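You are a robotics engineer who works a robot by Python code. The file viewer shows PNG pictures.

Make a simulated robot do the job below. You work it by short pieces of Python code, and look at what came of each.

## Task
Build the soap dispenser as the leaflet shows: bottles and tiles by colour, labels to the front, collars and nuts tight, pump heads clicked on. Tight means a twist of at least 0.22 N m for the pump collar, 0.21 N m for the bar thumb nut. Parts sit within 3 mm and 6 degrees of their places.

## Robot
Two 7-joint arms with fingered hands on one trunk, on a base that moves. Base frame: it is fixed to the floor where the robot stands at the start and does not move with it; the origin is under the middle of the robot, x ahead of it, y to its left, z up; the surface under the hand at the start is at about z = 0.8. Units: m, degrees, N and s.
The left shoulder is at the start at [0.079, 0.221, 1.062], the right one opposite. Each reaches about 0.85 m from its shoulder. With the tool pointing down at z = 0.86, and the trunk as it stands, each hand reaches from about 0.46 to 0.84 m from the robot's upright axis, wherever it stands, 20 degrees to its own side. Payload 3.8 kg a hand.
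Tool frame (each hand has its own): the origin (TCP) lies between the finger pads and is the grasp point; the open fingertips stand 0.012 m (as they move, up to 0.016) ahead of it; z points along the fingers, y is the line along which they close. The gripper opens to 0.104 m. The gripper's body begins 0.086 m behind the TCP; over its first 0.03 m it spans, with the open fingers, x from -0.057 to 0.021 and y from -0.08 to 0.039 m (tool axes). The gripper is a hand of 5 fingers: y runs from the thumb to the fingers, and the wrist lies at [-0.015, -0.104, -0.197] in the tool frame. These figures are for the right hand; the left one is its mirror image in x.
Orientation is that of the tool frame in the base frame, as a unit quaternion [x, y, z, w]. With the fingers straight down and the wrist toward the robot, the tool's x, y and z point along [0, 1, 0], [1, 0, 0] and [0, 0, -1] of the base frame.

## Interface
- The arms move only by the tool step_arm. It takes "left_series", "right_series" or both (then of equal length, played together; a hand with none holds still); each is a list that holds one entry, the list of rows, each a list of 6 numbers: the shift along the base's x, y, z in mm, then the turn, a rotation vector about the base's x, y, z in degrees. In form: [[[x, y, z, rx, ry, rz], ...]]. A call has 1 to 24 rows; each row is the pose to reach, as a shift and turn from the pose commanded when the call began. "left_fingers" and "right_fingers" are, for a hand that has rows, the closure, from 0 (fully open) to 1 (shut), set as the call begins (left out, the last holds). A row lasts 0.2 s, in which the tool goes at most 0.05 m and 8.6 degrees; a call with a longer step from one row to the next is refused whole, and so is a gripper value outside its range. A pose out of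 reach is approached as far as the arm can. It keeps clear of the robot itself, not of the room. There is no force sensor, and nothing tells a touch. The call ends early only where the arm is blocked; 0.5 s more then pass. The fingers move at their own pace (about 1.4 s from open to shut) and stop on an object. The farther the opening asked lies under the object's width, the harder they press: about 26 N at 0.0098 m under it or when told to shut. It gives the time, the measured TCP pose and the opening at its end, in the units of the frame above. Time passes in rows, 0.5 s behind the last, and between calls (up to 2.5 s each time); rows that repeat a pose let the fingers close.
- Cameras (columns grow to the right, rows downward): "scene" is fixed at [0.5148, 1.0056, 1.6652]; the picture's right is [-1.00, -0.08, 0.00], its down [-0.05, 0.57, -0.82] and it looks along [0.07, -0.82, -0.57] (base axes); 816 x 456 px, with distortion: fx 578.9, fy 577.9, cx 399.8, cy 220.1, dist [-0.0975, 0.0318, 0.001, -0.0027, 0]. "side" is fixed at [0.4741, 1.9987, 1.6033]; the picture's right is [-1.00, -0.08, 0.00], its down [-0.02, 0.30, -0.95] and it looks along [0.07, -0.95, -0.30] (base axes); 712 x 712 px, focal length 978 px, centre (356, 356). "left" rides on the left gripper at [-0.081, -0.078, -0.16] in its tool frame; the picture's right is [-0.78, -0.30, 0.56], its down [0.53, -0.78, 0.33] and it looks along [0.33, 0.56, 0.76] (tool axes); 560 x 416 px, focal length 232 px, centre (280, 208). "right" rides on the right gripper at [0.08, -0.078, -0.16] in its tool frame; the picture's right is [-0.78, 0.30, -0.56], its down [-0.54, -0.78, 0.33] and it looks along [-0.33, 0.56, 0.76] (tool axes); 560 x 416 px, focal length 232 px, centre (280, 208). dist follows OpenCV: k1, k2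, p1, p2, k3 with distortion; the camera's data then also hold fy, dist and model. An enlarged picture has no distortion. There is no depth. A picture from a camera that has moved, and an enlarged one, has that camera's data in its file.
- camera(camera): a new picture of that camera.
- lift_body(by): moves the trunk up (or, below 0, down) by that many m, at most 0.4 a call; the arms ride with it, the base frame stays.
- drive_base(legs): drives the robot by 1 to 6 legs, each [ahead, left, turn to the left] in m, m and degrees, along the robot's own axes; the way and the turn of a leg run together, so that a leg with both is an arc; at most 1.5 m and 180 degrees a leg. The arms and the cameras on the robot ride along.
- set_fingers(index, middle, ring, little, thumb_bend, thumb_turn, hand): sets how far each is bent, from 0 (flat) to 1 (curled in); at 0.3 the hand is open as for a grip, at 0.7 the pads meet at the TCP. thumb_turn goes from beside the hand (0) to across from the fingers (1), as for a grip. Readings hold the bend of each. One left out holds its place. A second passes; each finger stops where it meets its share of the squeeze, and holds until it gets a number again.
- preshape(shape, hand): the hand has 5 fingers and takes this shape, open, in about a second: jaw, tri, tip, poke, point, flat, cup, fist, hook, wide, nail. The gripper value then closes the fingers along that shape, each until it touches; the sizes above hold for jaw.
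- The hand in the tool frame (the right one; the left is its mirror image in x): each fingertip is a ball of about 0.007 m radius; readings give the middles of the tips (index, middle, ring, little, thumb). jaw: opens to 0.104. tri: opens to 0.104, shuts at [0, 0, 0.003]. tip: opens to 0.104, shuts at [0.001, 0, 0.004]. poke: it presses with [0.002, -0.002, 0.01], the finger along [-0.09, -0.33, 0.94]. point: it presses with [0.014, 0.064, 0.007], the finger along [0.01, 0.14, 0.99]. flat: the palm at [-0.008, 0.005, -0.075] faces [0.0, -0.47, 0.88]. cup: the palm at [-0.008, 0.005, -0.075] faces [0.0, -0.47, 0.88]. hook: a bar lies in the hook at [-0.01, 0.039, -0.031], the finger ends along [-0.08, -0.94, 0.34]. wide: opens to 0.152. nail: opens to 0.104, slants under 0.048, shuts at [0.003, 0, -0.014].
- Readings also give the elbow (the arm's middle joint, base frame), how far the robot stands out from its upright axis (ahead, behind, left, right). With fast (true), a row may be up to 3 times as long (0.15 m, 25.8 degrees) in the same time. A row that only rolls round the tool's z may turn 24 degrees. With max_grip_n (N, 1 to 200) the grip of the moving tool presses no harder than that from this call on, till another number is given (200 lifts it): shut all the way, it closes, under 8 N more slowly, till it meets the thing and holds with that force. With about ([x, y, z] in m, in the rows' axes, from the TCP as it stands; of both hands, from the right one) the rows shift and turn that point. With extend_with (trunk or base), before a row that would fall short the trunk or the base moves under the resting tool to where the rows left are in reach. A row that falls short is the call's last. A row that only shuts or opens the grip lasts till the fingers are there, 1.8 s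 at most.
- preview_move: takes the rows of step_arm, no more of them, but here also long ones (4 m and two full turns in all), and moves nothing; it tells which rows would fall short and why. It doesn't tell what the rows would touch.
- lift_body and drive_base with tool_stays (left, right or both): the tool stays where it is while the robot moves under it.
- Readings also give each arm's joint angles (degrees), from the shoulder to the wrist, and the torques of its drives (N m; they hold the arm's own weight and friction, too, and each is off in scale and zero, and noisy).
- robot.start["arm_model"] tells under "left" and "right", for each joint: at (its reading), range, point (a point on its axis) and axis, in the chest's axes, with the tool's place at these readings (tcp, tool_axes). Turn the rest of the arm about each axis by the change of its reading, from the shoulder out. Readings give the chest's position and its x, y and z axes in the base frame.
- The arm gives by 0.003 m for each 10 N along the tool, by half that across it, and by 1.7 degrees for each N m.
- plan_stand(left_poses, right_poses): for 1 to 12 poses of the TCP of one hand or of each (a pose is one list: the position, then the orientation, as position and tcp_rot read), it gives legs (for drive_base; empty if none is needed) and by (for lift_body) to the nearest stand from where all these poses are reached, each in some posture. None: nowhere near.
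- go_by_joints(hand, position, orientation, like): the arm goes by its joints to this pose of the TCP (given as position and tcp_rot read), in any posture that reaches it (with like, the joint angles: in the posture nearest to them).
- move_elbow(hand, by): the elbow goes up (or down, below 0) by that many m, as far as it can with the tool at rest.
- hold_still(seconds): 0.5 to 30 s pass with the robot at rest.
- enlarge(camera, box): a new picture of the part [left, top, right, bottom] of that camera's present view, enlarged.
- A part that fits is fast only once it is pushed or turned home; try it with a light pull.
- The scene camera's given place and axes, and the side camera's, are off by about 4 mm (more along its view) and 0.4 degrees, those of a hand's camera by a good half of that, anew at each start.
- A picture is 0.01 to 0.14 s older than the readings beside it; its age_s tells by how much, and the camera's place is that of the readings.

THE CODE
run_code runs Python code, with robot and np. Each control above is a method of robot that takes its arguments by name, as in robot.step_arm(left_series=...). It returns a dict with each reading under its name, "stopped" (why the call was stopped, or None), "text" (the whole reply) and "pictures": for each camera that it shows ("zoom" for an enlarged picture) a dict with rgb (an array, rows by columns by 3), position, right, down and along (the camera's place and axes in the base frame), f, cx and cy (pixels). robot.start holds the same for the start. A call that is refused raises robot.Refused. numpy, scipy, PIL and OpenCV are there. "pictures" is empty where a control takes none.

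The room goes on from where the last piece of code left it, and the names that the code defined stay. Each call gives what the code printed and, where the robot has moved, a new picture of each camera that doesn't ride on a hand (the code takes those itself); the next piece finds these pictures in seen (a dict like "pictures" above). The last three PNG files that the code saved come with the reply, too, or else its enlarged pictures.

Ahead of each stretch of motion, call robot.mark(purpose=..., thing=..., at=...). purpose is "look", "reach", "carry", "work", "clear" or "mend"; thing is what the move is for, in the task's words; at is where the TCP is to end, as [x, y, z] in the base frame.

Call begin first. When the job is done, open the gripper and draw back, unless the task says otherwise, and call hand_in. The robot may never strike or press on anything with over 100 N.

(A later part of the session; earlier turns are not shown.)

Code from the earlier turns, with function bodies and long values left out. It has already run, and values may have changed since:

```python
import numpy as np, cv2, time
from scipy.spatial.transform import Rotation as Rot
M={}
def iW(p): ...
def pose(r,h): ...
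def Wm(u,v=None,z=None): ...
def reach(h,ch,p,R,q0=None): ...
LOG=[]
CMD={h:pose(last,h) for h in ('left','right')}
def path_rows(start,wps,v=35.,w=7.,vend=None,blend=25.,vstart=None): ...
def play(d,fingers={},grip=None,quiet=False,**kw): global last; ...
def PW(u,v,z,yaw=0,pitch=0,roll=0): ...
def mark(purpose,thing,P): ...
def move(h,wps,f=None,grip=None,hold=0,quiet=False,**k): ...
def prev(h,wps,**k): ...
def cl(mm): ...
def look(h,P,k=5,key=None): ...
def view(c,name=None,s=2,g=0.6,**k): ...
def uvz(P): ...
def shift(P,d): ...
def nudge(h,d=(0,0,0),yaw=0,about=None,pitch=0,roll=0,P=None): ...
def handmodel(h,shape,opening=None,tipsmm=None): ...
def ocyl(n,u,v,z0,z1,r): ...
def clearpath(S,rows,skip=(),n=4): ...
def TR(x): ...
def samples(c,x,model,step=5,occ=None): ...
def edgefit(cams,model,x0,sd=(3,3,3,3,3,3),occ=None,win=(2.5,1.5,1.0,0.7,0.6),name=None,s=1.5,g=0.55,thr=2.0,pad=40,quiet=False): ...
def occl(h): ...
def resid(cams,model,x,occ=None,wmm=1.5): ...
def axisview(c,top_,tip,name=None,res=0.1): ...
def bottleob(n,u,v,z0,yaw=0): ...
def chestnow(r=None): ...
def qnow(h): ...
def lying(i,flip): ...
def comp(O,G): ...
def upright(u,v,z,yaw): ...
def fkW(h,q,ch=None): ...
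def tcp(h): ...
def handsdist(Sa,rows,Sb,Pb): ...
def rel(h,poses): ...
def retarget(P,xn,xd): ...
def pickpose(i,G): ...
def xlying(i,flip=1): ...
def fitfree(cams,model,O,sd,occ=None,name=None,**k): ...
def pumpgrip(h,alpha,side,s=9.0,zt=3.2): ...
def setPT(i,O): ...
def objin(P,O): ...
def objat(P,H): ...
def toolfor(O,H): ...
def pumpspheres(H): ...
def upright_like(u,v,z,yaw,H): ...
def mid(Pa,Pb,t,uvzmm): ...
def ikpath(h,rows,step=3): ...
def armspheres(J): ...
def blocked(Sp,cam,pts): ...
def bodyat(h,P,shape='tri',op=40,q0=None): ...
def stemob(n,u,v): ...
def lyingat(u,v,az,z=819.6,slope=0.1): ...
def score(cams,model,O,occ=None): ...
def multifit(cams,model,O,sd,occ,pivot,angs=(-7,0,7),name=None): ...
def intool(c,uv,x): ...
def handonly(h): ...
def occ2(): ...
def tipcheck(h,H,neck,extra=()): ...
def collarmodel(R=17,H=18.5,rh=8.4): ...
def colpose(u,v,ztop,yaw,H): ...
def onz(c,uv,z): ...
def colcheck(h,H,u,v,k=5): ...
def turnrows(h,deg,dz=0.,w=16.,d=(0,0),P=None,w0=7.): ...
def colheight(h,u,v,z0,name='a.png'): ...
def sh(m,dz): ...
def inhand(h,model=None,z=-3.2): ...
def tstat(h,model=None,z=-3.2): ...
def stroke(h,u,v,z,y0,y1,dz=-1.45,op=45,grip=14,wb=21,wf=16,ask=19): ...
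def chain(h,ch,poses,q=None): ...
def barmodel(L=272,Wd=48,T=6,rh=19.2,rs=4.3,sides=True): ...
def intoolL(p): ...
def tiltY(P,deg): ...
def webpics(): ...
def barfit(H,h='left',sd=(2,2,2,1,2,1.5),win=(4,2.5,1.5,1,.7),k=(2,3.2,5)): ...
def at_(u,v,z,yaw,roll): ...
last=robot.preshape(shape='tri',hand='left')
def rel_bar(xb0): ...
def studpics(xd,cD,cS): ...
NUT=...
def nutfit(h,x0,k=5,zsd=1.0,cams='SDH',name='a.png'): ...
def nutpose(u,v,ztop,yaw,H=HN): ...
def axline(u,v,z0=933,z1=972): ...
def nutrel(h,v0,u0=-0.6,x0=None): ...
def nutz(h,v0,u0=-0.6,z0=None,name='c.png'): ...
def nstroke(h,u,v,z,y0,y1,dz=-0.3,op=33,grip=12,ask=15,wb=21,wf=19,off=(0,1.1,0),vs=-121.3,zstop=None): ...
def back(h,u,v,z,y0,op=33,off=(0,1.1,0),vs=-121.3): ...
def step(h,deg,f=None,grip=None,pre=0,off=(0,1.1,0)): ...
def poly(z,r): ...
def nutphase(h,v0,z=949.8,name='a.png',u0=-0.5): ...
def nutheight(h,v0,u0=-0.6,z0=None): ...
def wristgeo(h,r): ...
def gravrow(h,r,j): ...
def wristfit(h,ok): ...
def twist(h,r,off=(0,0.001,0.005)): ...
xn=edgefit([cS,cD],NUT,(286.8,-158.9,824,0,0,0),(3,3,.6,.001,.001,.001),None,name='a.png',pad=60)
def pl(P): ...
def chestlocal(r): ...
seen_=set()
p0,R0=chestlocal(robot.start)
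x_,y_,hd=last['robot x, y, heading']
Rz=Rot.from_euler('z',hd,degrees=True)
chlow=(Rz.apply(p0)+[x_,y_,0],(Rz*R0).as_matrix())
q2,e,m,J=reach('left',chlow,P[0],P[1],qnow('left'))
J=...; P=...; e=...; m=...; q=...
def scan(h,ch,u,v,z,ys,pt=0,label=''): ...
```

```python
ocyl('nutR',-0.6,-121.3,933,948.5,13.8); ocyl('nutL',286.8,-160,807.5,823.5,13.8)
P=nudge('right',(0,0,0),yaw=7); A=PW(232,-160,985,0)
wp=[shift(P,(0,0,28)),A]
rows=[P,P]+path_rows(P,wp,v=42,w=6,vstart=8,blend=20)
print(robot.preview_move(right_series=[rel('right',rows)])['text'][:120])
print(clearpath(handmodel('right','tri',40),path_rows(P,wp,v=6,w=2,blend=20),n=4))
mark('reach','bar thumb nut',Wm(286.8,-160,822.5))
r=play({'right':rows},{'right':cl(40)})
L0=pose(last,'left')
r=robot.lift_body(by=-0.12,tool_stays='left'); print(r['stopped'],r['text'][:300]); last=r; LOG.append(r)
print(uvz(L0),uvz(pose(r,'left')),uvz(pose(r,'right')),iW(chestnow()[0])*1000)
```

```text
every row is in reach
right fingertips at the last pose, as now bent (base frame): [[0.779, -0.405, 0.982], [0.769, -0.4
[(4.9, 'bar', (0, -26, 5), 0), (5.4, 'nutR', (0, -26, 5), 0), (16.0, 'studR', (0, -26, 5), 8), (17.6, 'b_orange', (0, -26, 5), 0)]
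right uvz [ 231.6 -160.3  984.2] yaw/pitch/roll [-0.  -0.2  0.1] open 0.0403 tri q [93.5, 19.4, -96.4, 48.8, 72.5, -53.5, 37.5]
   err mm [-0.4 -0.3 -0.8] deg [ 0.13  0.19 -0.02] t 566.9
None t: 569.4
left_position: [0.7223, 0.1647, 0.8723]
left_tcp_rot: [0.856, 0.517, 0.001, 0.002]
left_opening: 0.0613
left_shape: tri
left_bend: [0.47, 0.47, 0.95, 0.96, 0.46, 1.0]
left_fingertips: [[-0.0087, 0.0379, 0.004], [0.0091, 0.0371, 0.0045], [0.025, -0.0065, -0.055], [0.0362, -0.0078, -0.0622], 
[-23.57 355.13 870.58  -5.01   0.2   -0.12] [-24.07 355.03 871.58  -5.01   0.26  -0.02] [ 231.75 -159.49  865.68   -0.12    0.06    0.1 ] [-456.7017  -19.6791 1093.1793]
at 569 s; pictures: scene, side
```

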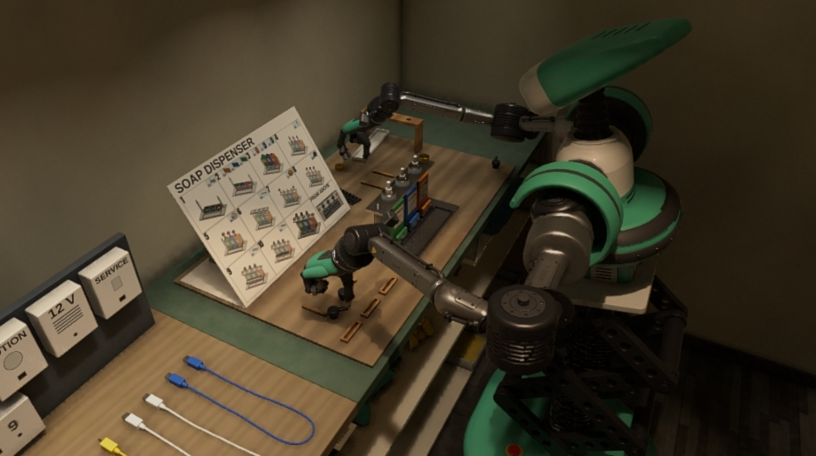

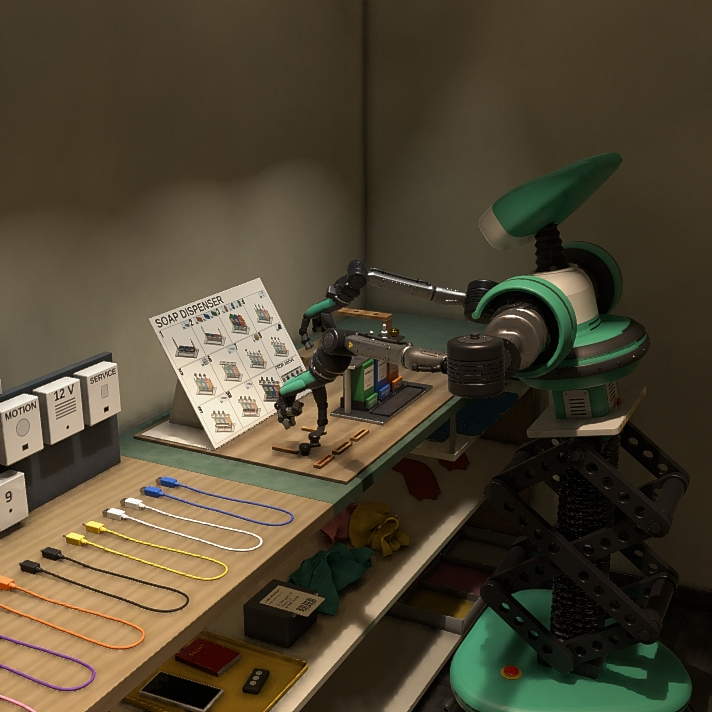

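```python
CMD['right']=shift(CMD['right'],(0,0,-120))
c0=look('right',None,1) if False else None
cW=look('right',Wm(260,-170,815),1); view(cW,'a.png',s=2.4); M['far_r']=cW
cR=look('right',Wm(286.8,-160,822),4); cS=look('scene',Wm(286.8,-160,820),6)
xn=edgefit([cS,cR],NUT,(286.8,-160,823.5,0,0,0),(3,3,.6,.001,.001,.001),occl('right'),name='b.png',pad=60)
G=PW(xn[0],xn[1],822.3,3); prev('right',[shift(G,(0,0,20)),G])
```

```text
fit [ 285.84 -158.99  824.35   -0.      0.     -0.  ] sd [0.16 0.16 0.18 0.   0.   0.  ] n [59, 60]
every row is in reach
right fingertips at the last pose, as now bent (base frame): [[0.838, -0.429, 0.819], [0.832, -0.446, 0.819], [0.795, -0.45, 0.879], [0.79, -0.46, 0.885], [0.783, -0.419, 0.82]]
at 569 s; pictures: scene, side, a.png, b.png
```

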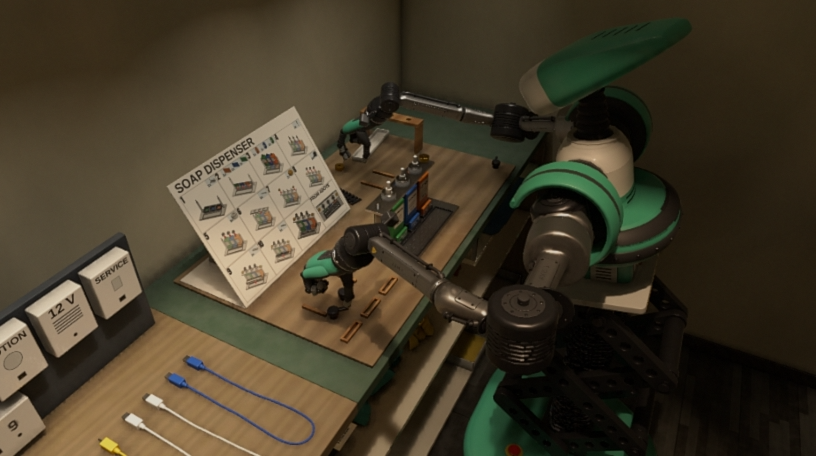

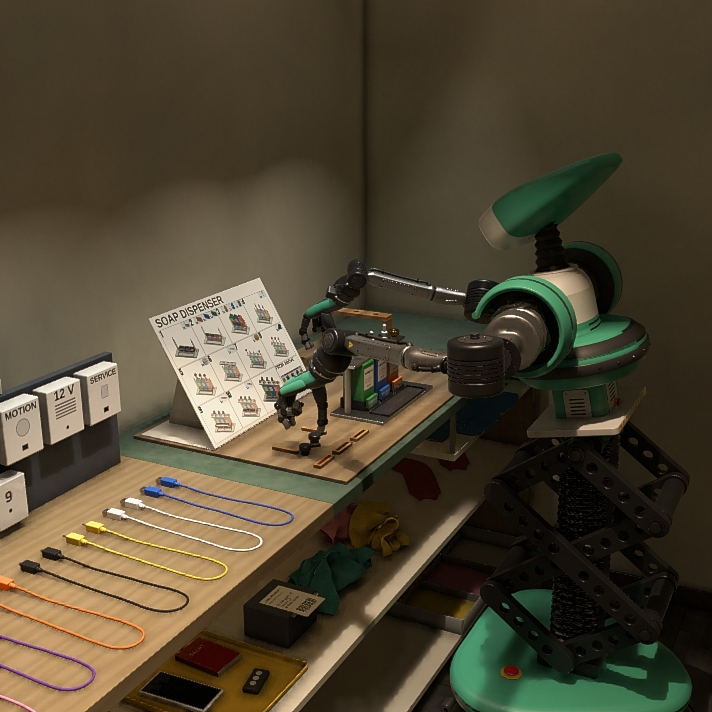

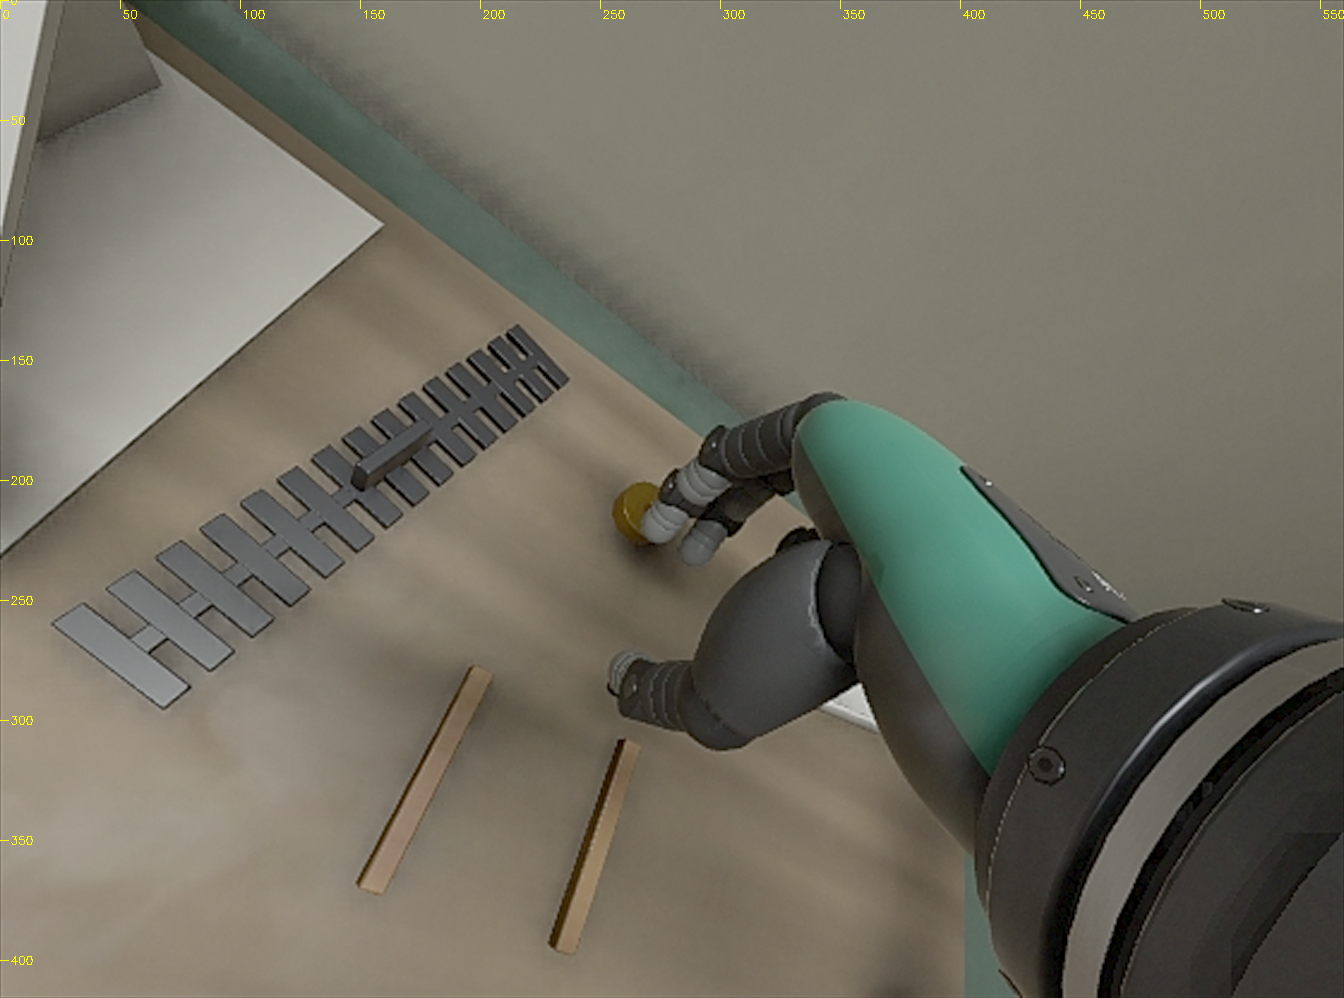

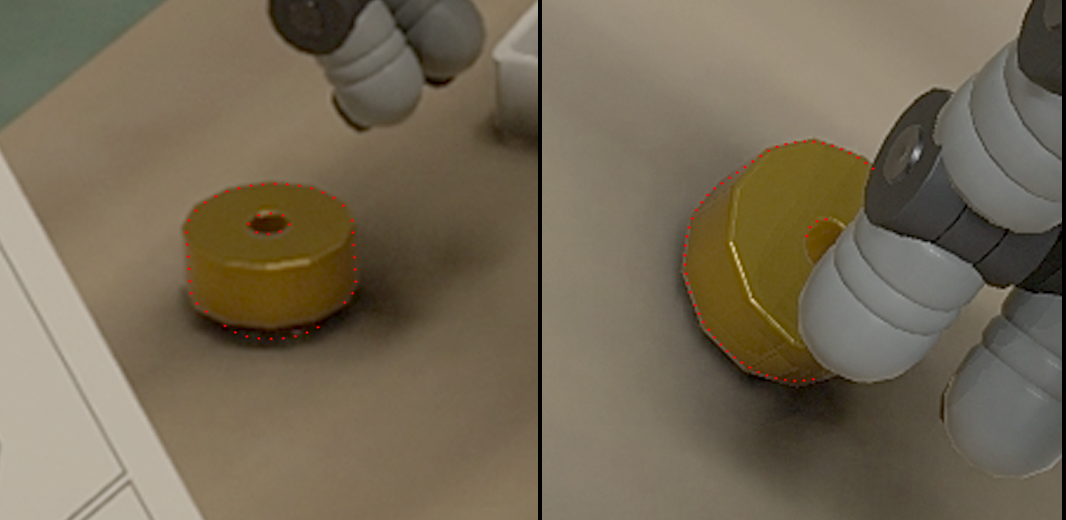

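```python
M['grid_r']=look('right',Wm(235,-52,815),2); M['fin_r']=look('right',Wm(248,-55,820),6)
G=PW(xn[0],xn[1],822.3,3); mark('reach','bar thumb nut',G)
r=move('right',[shift(G,(-6,0,32)),shift(G,(0,0,13))],v=26,vend=5,blend=12)
x,xh,C=nutfit('right',xn,cams='SH',name='b.png',zsd=.5)
```

```text
right uvz [ 286.3 -159.2  837.3] yaw/pitch/roll [ 3.  -0.1 -0.1] open 0.0403 tri q [84.8, 10.0, -50.9, 38.0, 39.7, -61.2, 18.9]
   err mm [ 0.4 -0.2  2. ] deg [-0.1   0.06  0.03] t 570.8
fit [ 287.07 -160.14  824.23   -0.     -0.      0.  ] sd [0.16 0.17 0.27 0.   0.   0.  ] n [60, 102]
hand cam alone [ 287.11 -160.23  824.23] tcp [ 286.62 -159.42  836.99    3.08   -0.05   -0.11] in tool [-0.6  0.1 12.5]
at 571 s; pictures: scene, side, b.png
```

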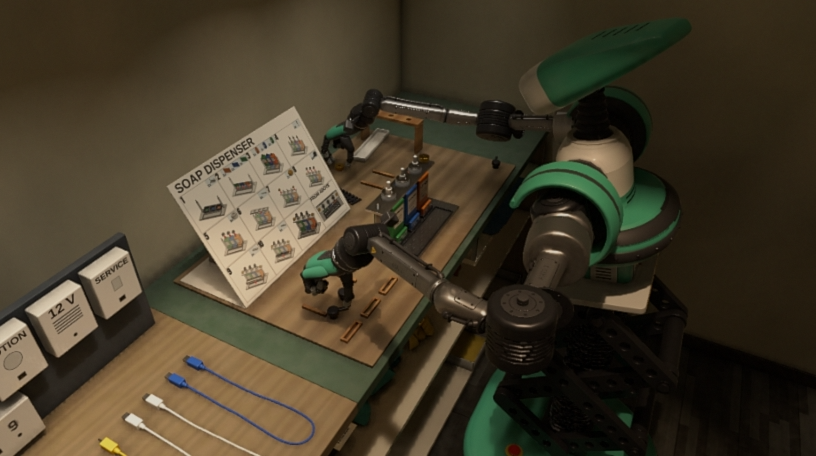

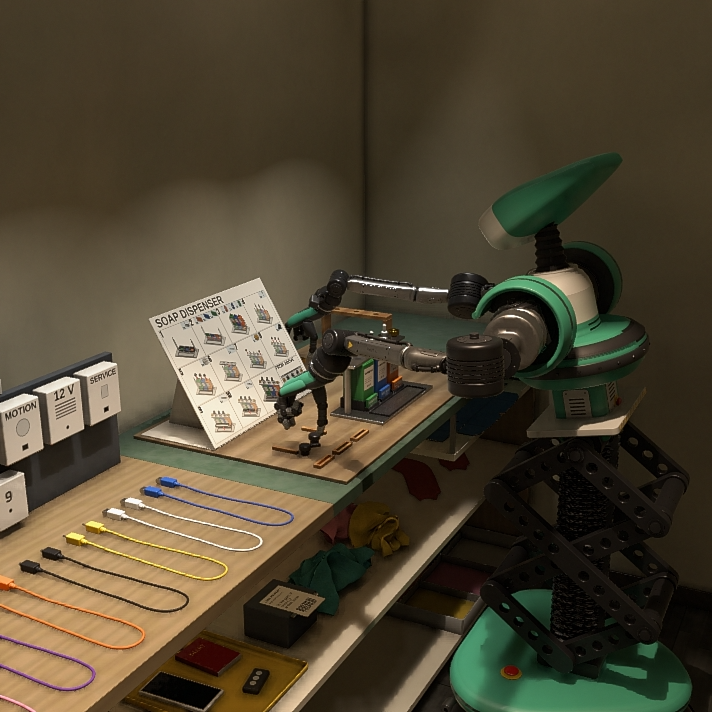

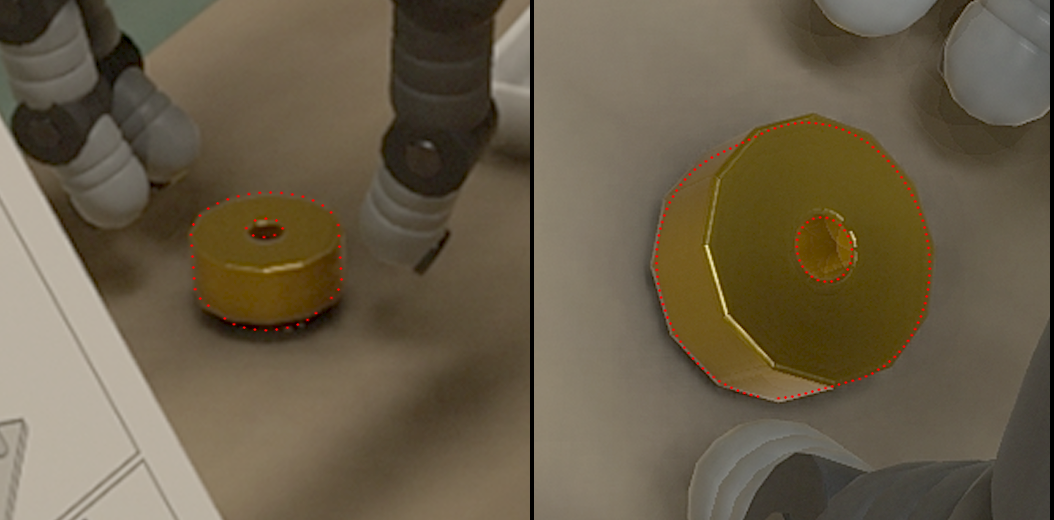

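```python
G=shift(CMD['right'],(-1,0,-14))
r=play({'right':[shift(G,(0,0,8)),shift(G,(0,0,3)),G]},quiet=True)
r=play({'right':[G]*3},{'right':cl(17)},grip=14)
print(last['right_fingertips'])
x,xh,C=nutfit('right',x,cams='SH',name='b.png',zsd=.5)
T=nutpose(-0.2,121.2,968,45)
wp=[shift(G,(-5,0,30)),PW(190,-150,935,8),PW(40,-30,1015,30),PW(0,105,1000,44),T]
rows=path_rows(CMD['right'],wp,v=42,w=8,vstart=8,vend=5,blend=25); S=np.vstack([handonly('right'),[[0,1,3,13.5]]])
print(len(rows),clearpath(S,path_rows(CMD['right'],wp,v=6,w=1.4,blend=25),skip=('board','nutL'),n=5)); ikpath('right',rows,3)
print(handsdist(S,rows,handonly('left'),CMD['left'])); print(robot.preview_move(right_series=[rel('right',rows)])['text'][:120])
```

```text
right uvz [ 284.  -158.5  822.4] yaw/pitch/roll [ 3.  -0.1 -0.1] open 0.0205 tri q [83.4, 10.1, -51.0, 38.3, 39.1, -59.9, 19.4]
   err mm [-0.8  0.5  1.1] deg [-0.1   0.06  0.03] t 573.6
[[0.0084, 0.0152, 0.0046], [-0.0086, 0.0169, 0.0041], [-0.025, -0.0055, -0.0642], [-0.036, -0.0067, -0.0684], [0.0002, -0.0189, 0.0024]]
fit [ 285.12 -160.23  823.76    0.      0.     -0.  ] sd [0.23 0.2  0.28 0.   0.   0.  ] n [39, 75]
hand cam alone [ 285.18 -160.38  823.76] tcp [ 284.32 -158.83  822.22    3.1    -0.03   -0.07] in tool [-1.3  0.5 -1.7]
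15 [(3.9, 'studL', (0, 1, 3), 91), (14.4, 'p_greenc', (0, 1, 3), 79), (18.2, 'bar', (0, 1, 3), 91), (22.2, 'c_green', (0, -17, 4), 91), (24.2, 'postL', (0, 1, 3), 91)]
ik margin/elbow z 35/1015 37/1022 33/1057 34/1102 39/1117 37/1111 [106.  14. -81.  97.  72. -70.  41.]
137.9
every row is in reach
right fingertips at the last pose, as now bent (base frame): [[0.663, -0.046, 0.964], [0.672, -0.0
at 574 s; pictures: scene, side, b.png
```

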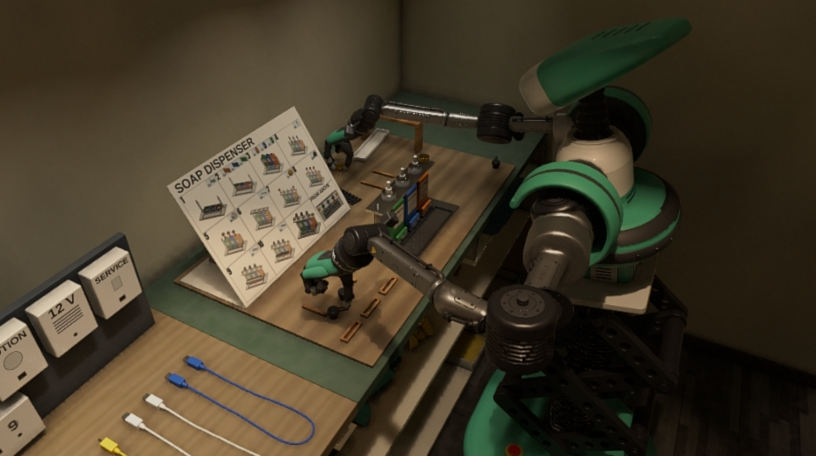

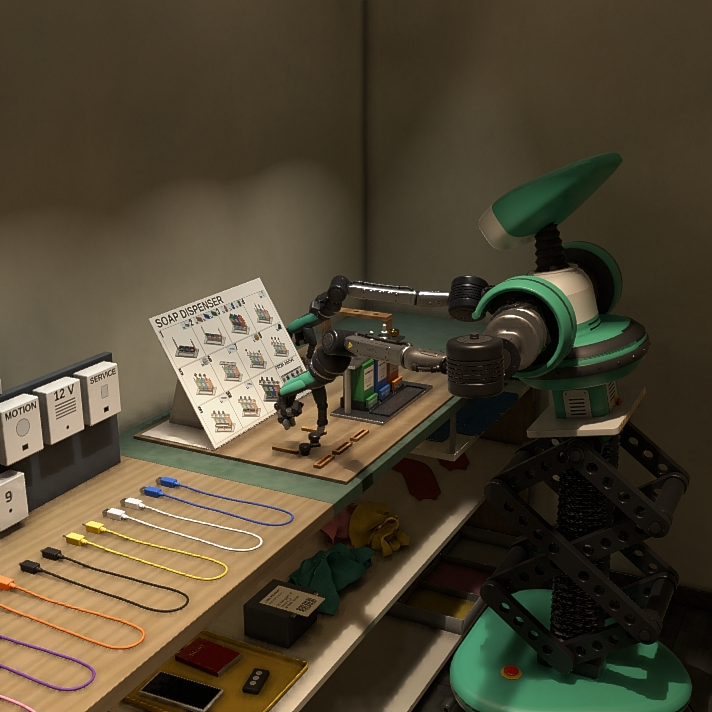

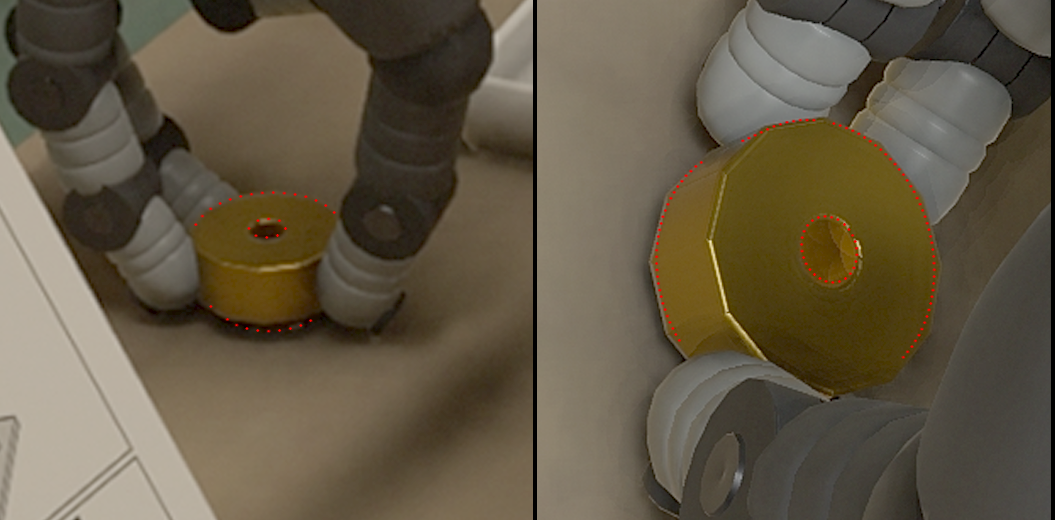

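```python
HN=(np.array([-0.6,0.3,-1.3]),None)
T=nutpose(-0.2,121.2,968.5,45,HN); wp[-1]=T
rows=path_rows(CMD['right'],wp,v=42,w=8,vstart=8,vend=5,blend=25)
mark('carry','bar thumb nut',shift(T,(0,0,-16)))
r=play({'right':rows}); print(last['right_fingertips'])
xh,cH,cS=nutrel('right',121.2,-0.2)
```

```text
right uvz [  0.  122.7 968.4] yaw/pitch/roll [44.9  0.   0.2] open 0.0202 tri q [85.6, 6.4, -60.4, 96.7, 53.5, -87.6, 32.4]
   err mm [0.9 1.3 1.2] deg [ 0.13  0.09 -0.1 ] t 577.4
[[0.0084, 0.0152, 0.0046], [-0.0091, 0.0164, 0.0047], [-0.0248, -0.0051, -0.065], [-0.037, -0.0056, -0.0689], [0.0011, -0.0197, 0.0032]]
tcp [ -0.46 122.59 968.72  44.84   0.07   0.14] nut by hand cam [  0.16 121.84 970.31] by pose [  0.18 122.38 970.02]
at 577 s; pictures: scene, side, a.png, b.png
```

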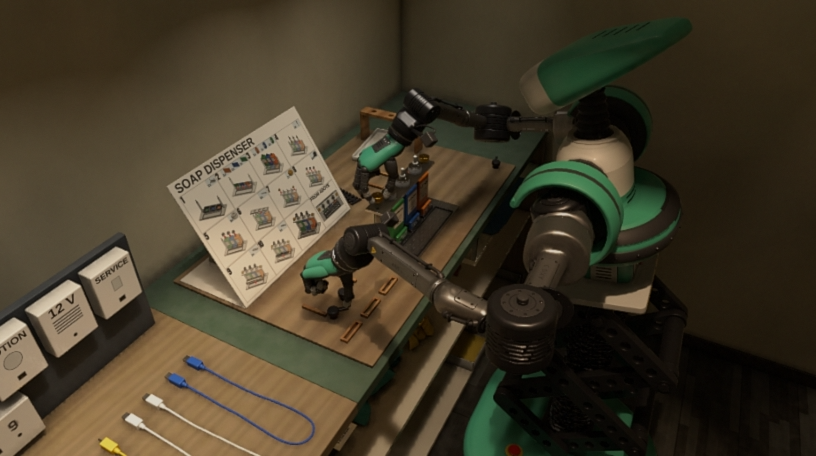

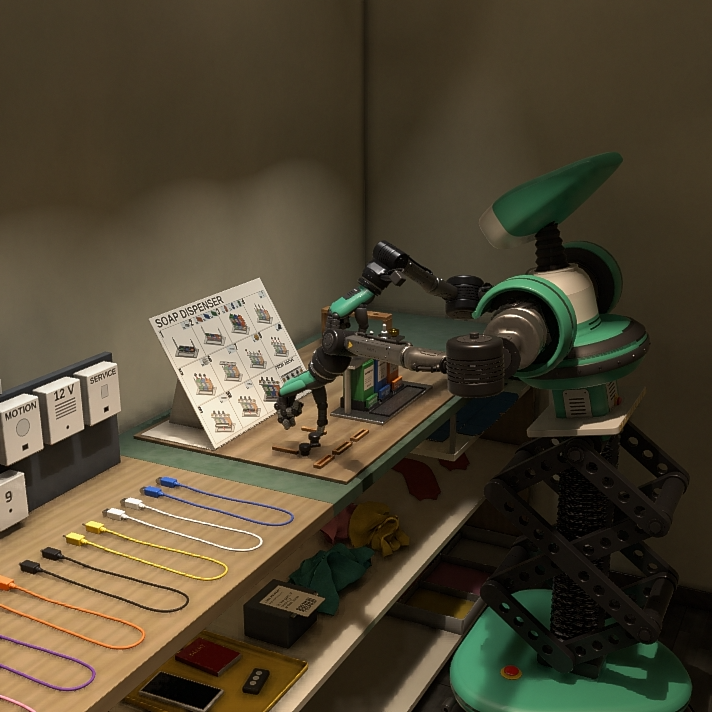

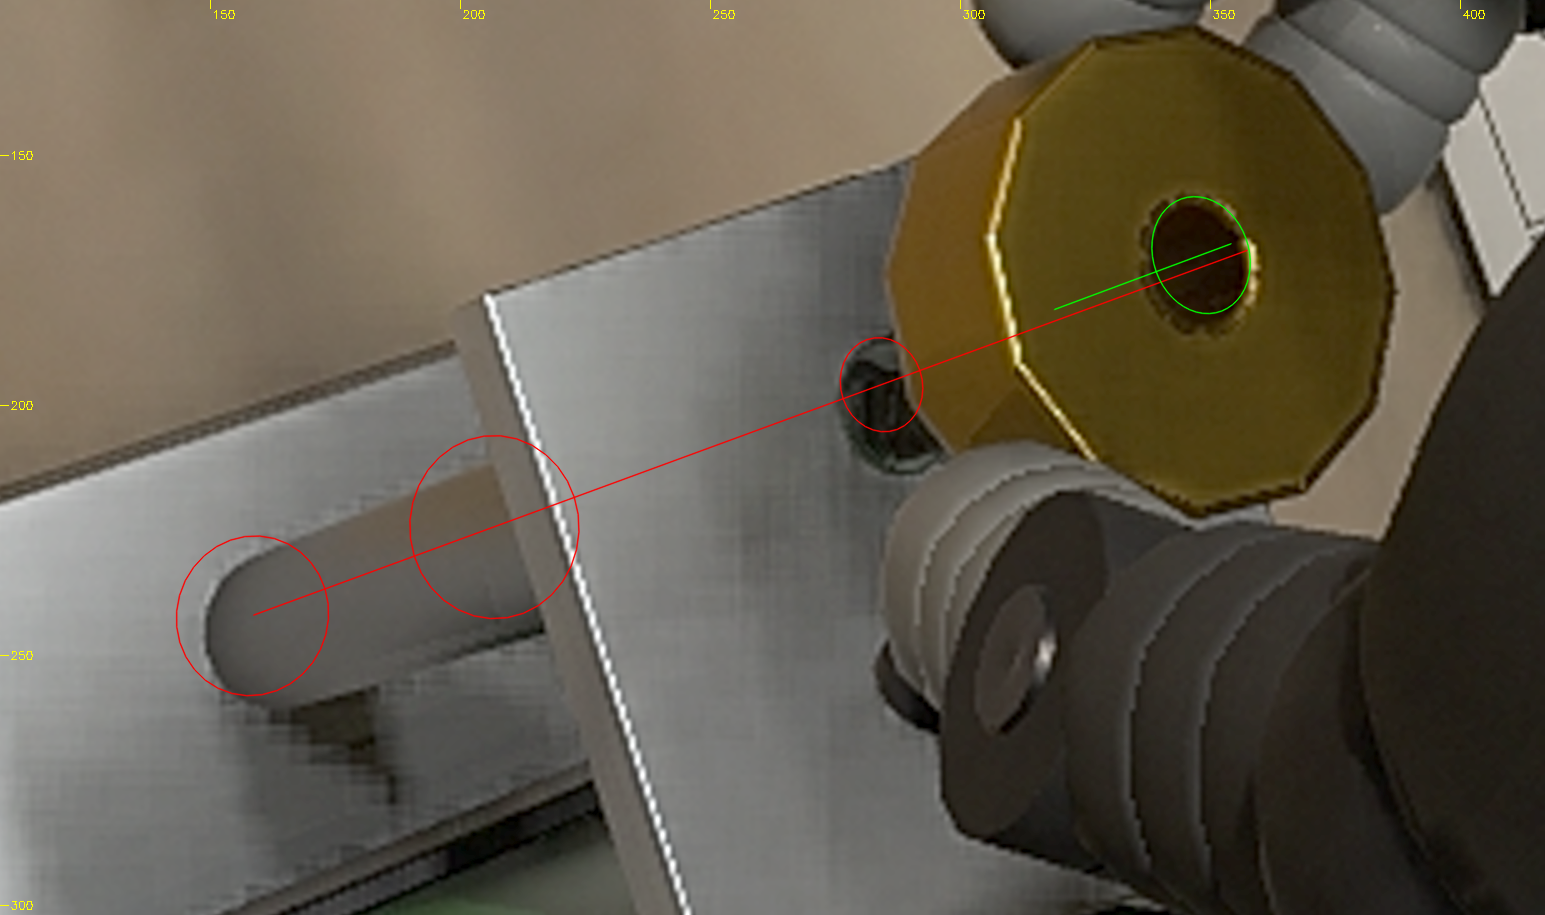

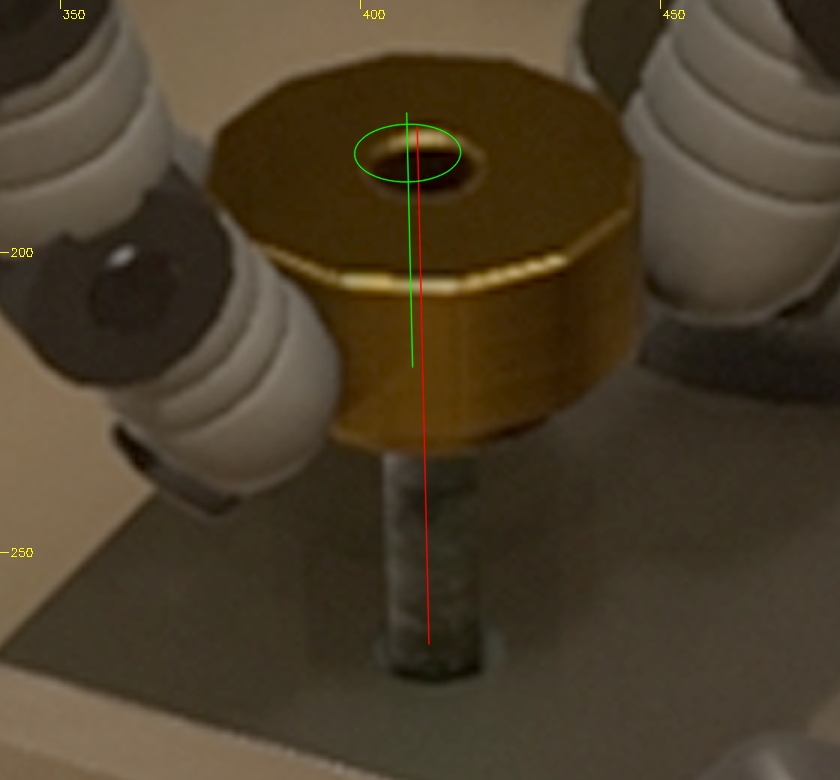

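```python
P=shift(CMD['right'],(1.2,-2.1,-3.5)); r=play({'right':[shift(P,(0,0,1.5)),P]})
xh,cH,cS=nutrel('right',120.3,0.2)
```

```text
right uvz [ -0.9 120.  964. ] yaw/pitch/roll [44.9  0.   0.2] open 0.0202 tri q [85.1, 6.9, -60.5, 97.1, 53.3, -87.3, 32.2]
   err mm [-1.3  0.7  0.3] deg [ 0.13  0.09 -0.1 ] t 578.1
tcp [ -0.73 119.5  963.88  44.87   0.01   0.11] nut by hand cam [  0.19 118.29 965.49] by pose [ -0.09 119.28 965.18]
at 578 s; pictures: scene, side, a.png, b.png
```

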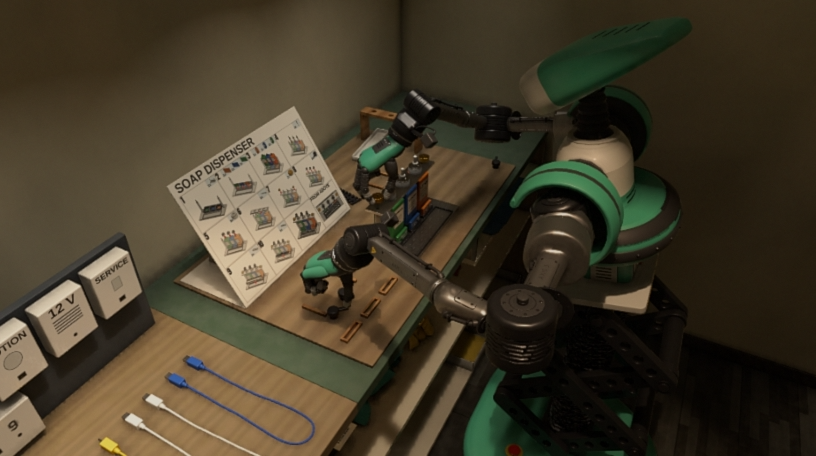

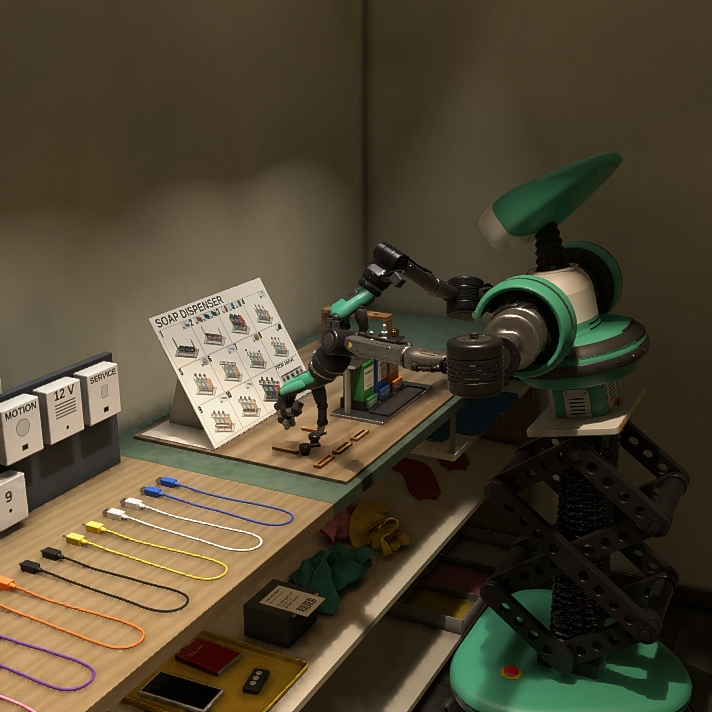

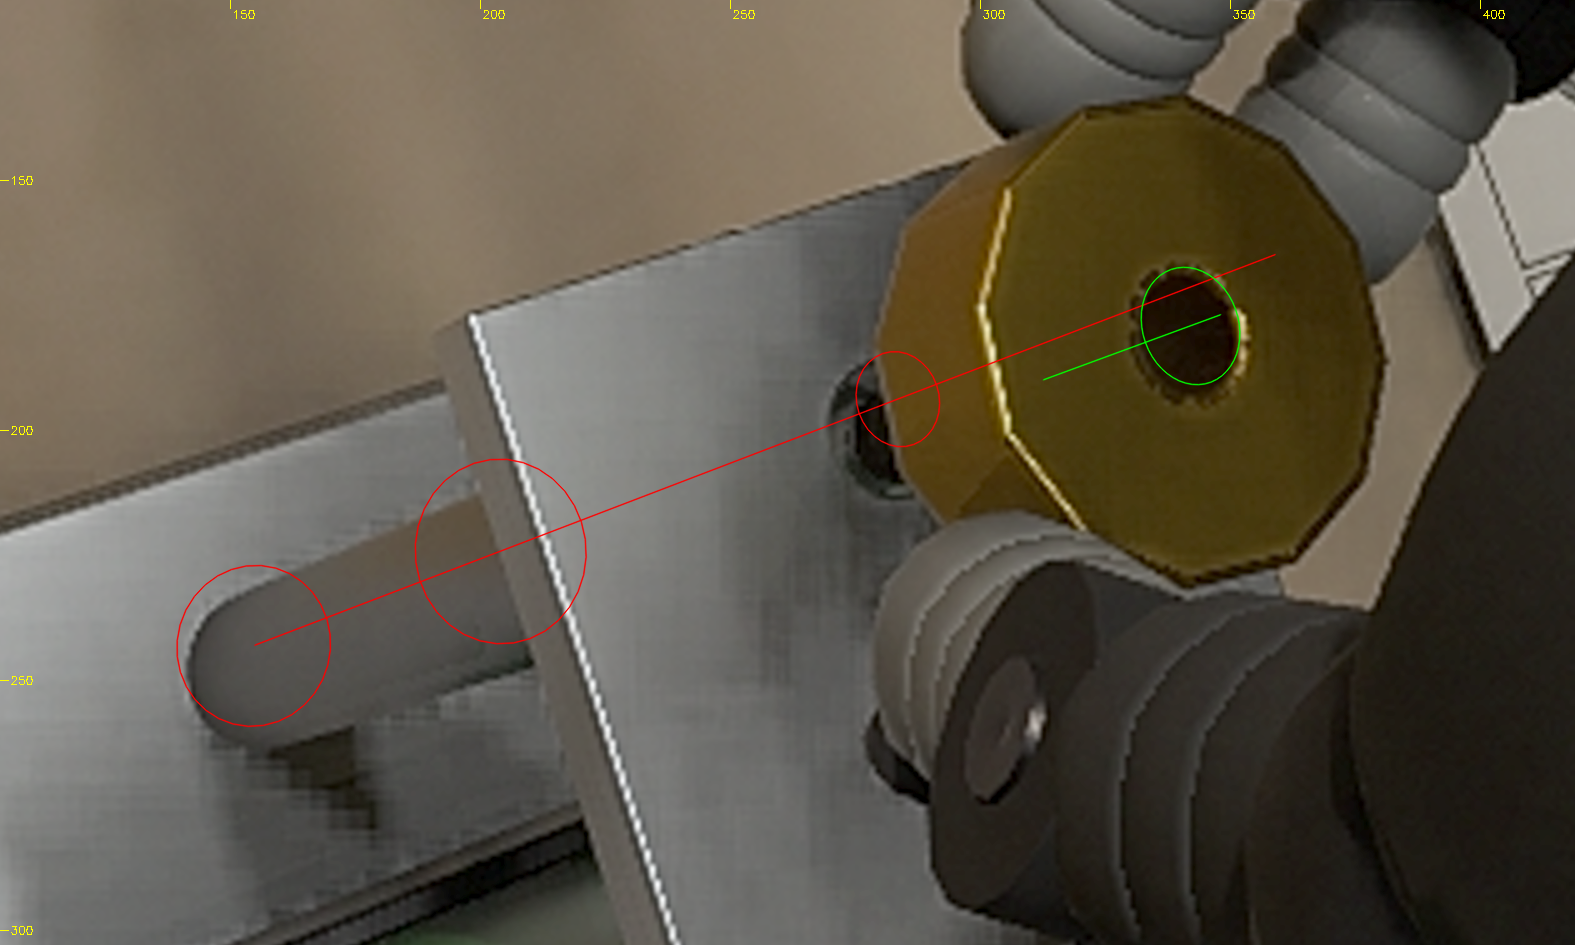

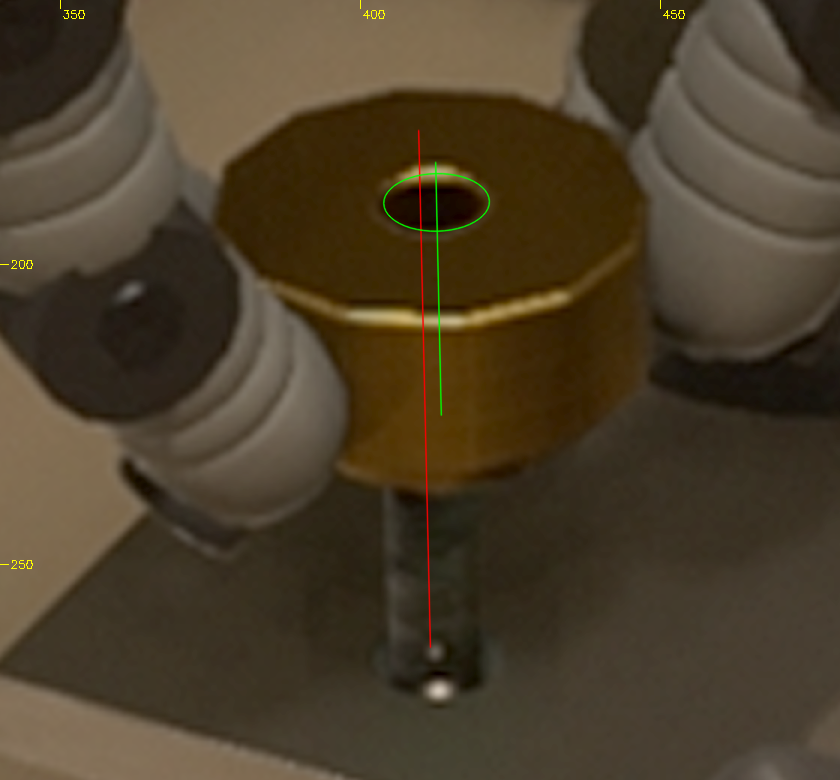

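```python
P=shift(CMD['right'],(0.8,0,0)); r=play({'right':[shift(P,(0,0,-d)) for d in (1,2.5,4,6)]})
print(np.round(twist('right',last),2),last['right_joint torques']); x,xh=nutz('right',120.6,-0.2)
```

```text
right uvz [  1.7 119.9 957.8] yaw/pitch/roll [44.9  0.   0.2] open 0.0202 tri q [84.4, 7.3, -60.9, 97.2, 52.8, -86.6, 32.1]
   err mm [0.5 0.6 0.1] deg [ 0.13  0.09 -0.1 ] t 579.3
[-0.11  0.22  0.02] [12.18, -1.8, 6.54, 4.92, -0.25, 0.53, 0.34]
tcp [  0.95 119.62 958.08  44.88   0.07   0.16] nut top (scene) [ -0.16 120.6  960.78] hand cam [  0.39 118.62]
at 579 s; pictures: scene, side, c.png
```

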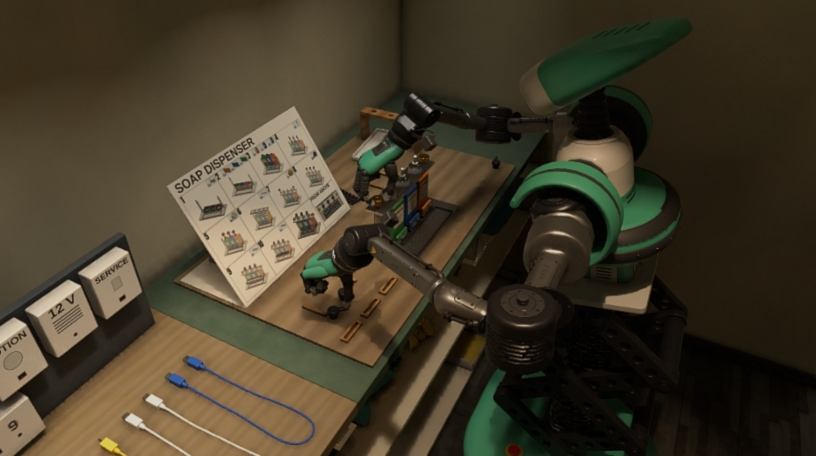

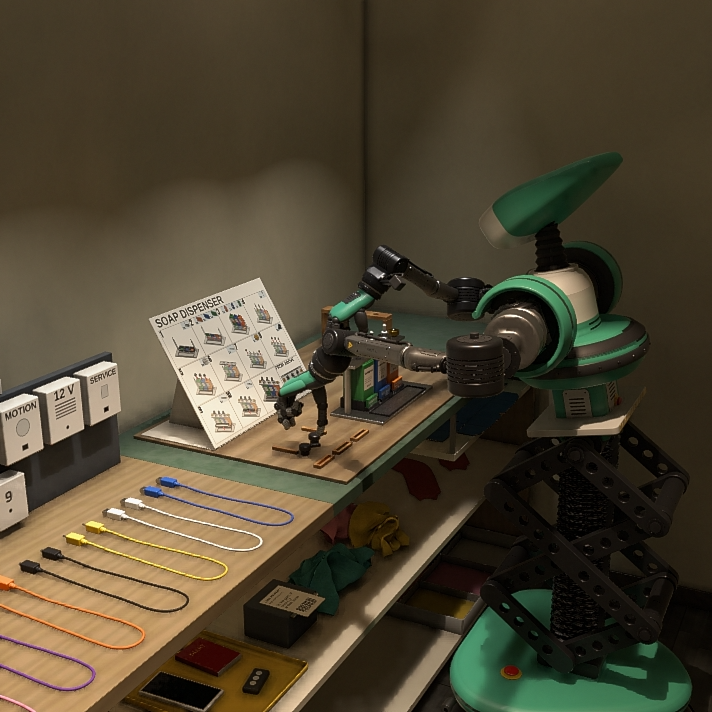

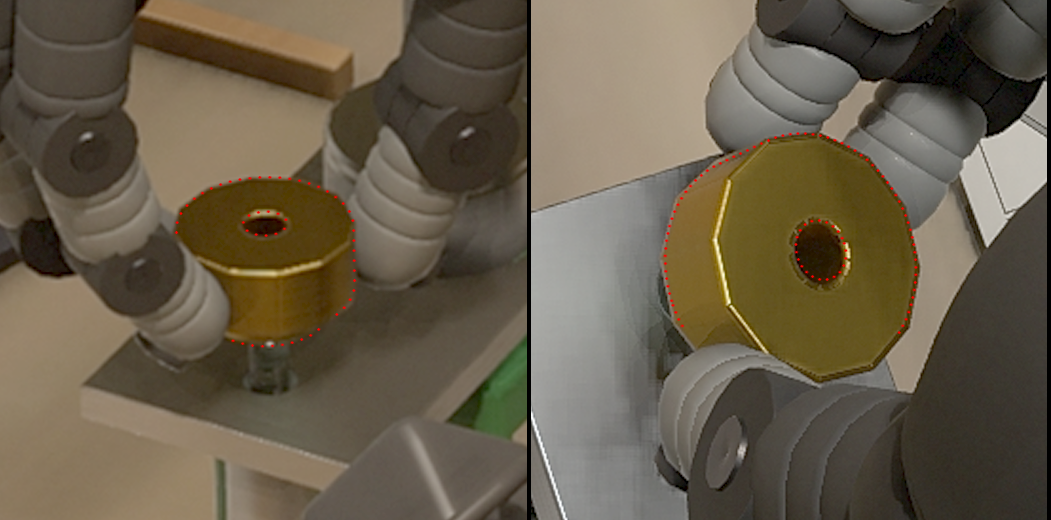

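```python
P=shift(CMD['right'],(-0.4,0,0)); r=play({'right':[shift(P,(0,0,-d)) for d in (3,5.5,7.2,8.2)]})
print(np.round(twist('right',last),2),last['right_joint torques']); x,xh=nutz('right',120.6,-0.2)
rows=turnrows('right',-58,-0.3,w=15)
print(robot.preview_move(right_series=[rel('right',rows)])['text'][:100]); S=handonly('right')
print(clearpath(S,rows,skip=('stud','post','bar','nutL'),n=2),handsdist(S,rows,handonly('left'),CMD['left']))
```

```text
right uvz [  0.2 120.5 950.1] yaw/pitch/roll [44.9  0.1  0.2] open 0.0202 tri q [83.6, 7.6, -61.5, 97.8, 52.0, -86.0, 32.3]
   err mm [-0.6  1.2  0.6] deg [ 0.25  0.07 -0.1 ] t 580.5
[ 0.6  -1.75  0.01] [11.35, -1.99, 5.08, 5.41, 0.13, 0.24, 0.33]
tcp [  0.23 120.84 950.58  44.89   0.13   0.14] nut top (scene) [ -0.41 120.6  953.37] hand cam [  1.01 120.5 ]
every row is in reach
right fingertips at the last pose, as now bent (base frame): [[0.672, -0.063, 
[(4.1, 'p_greenc', (-42, 18, -35), 5), (14.3, 'b_green', (-9, 15, 6), 5)] 64.2
at 580 s; pictures: scene, side, c.png
```

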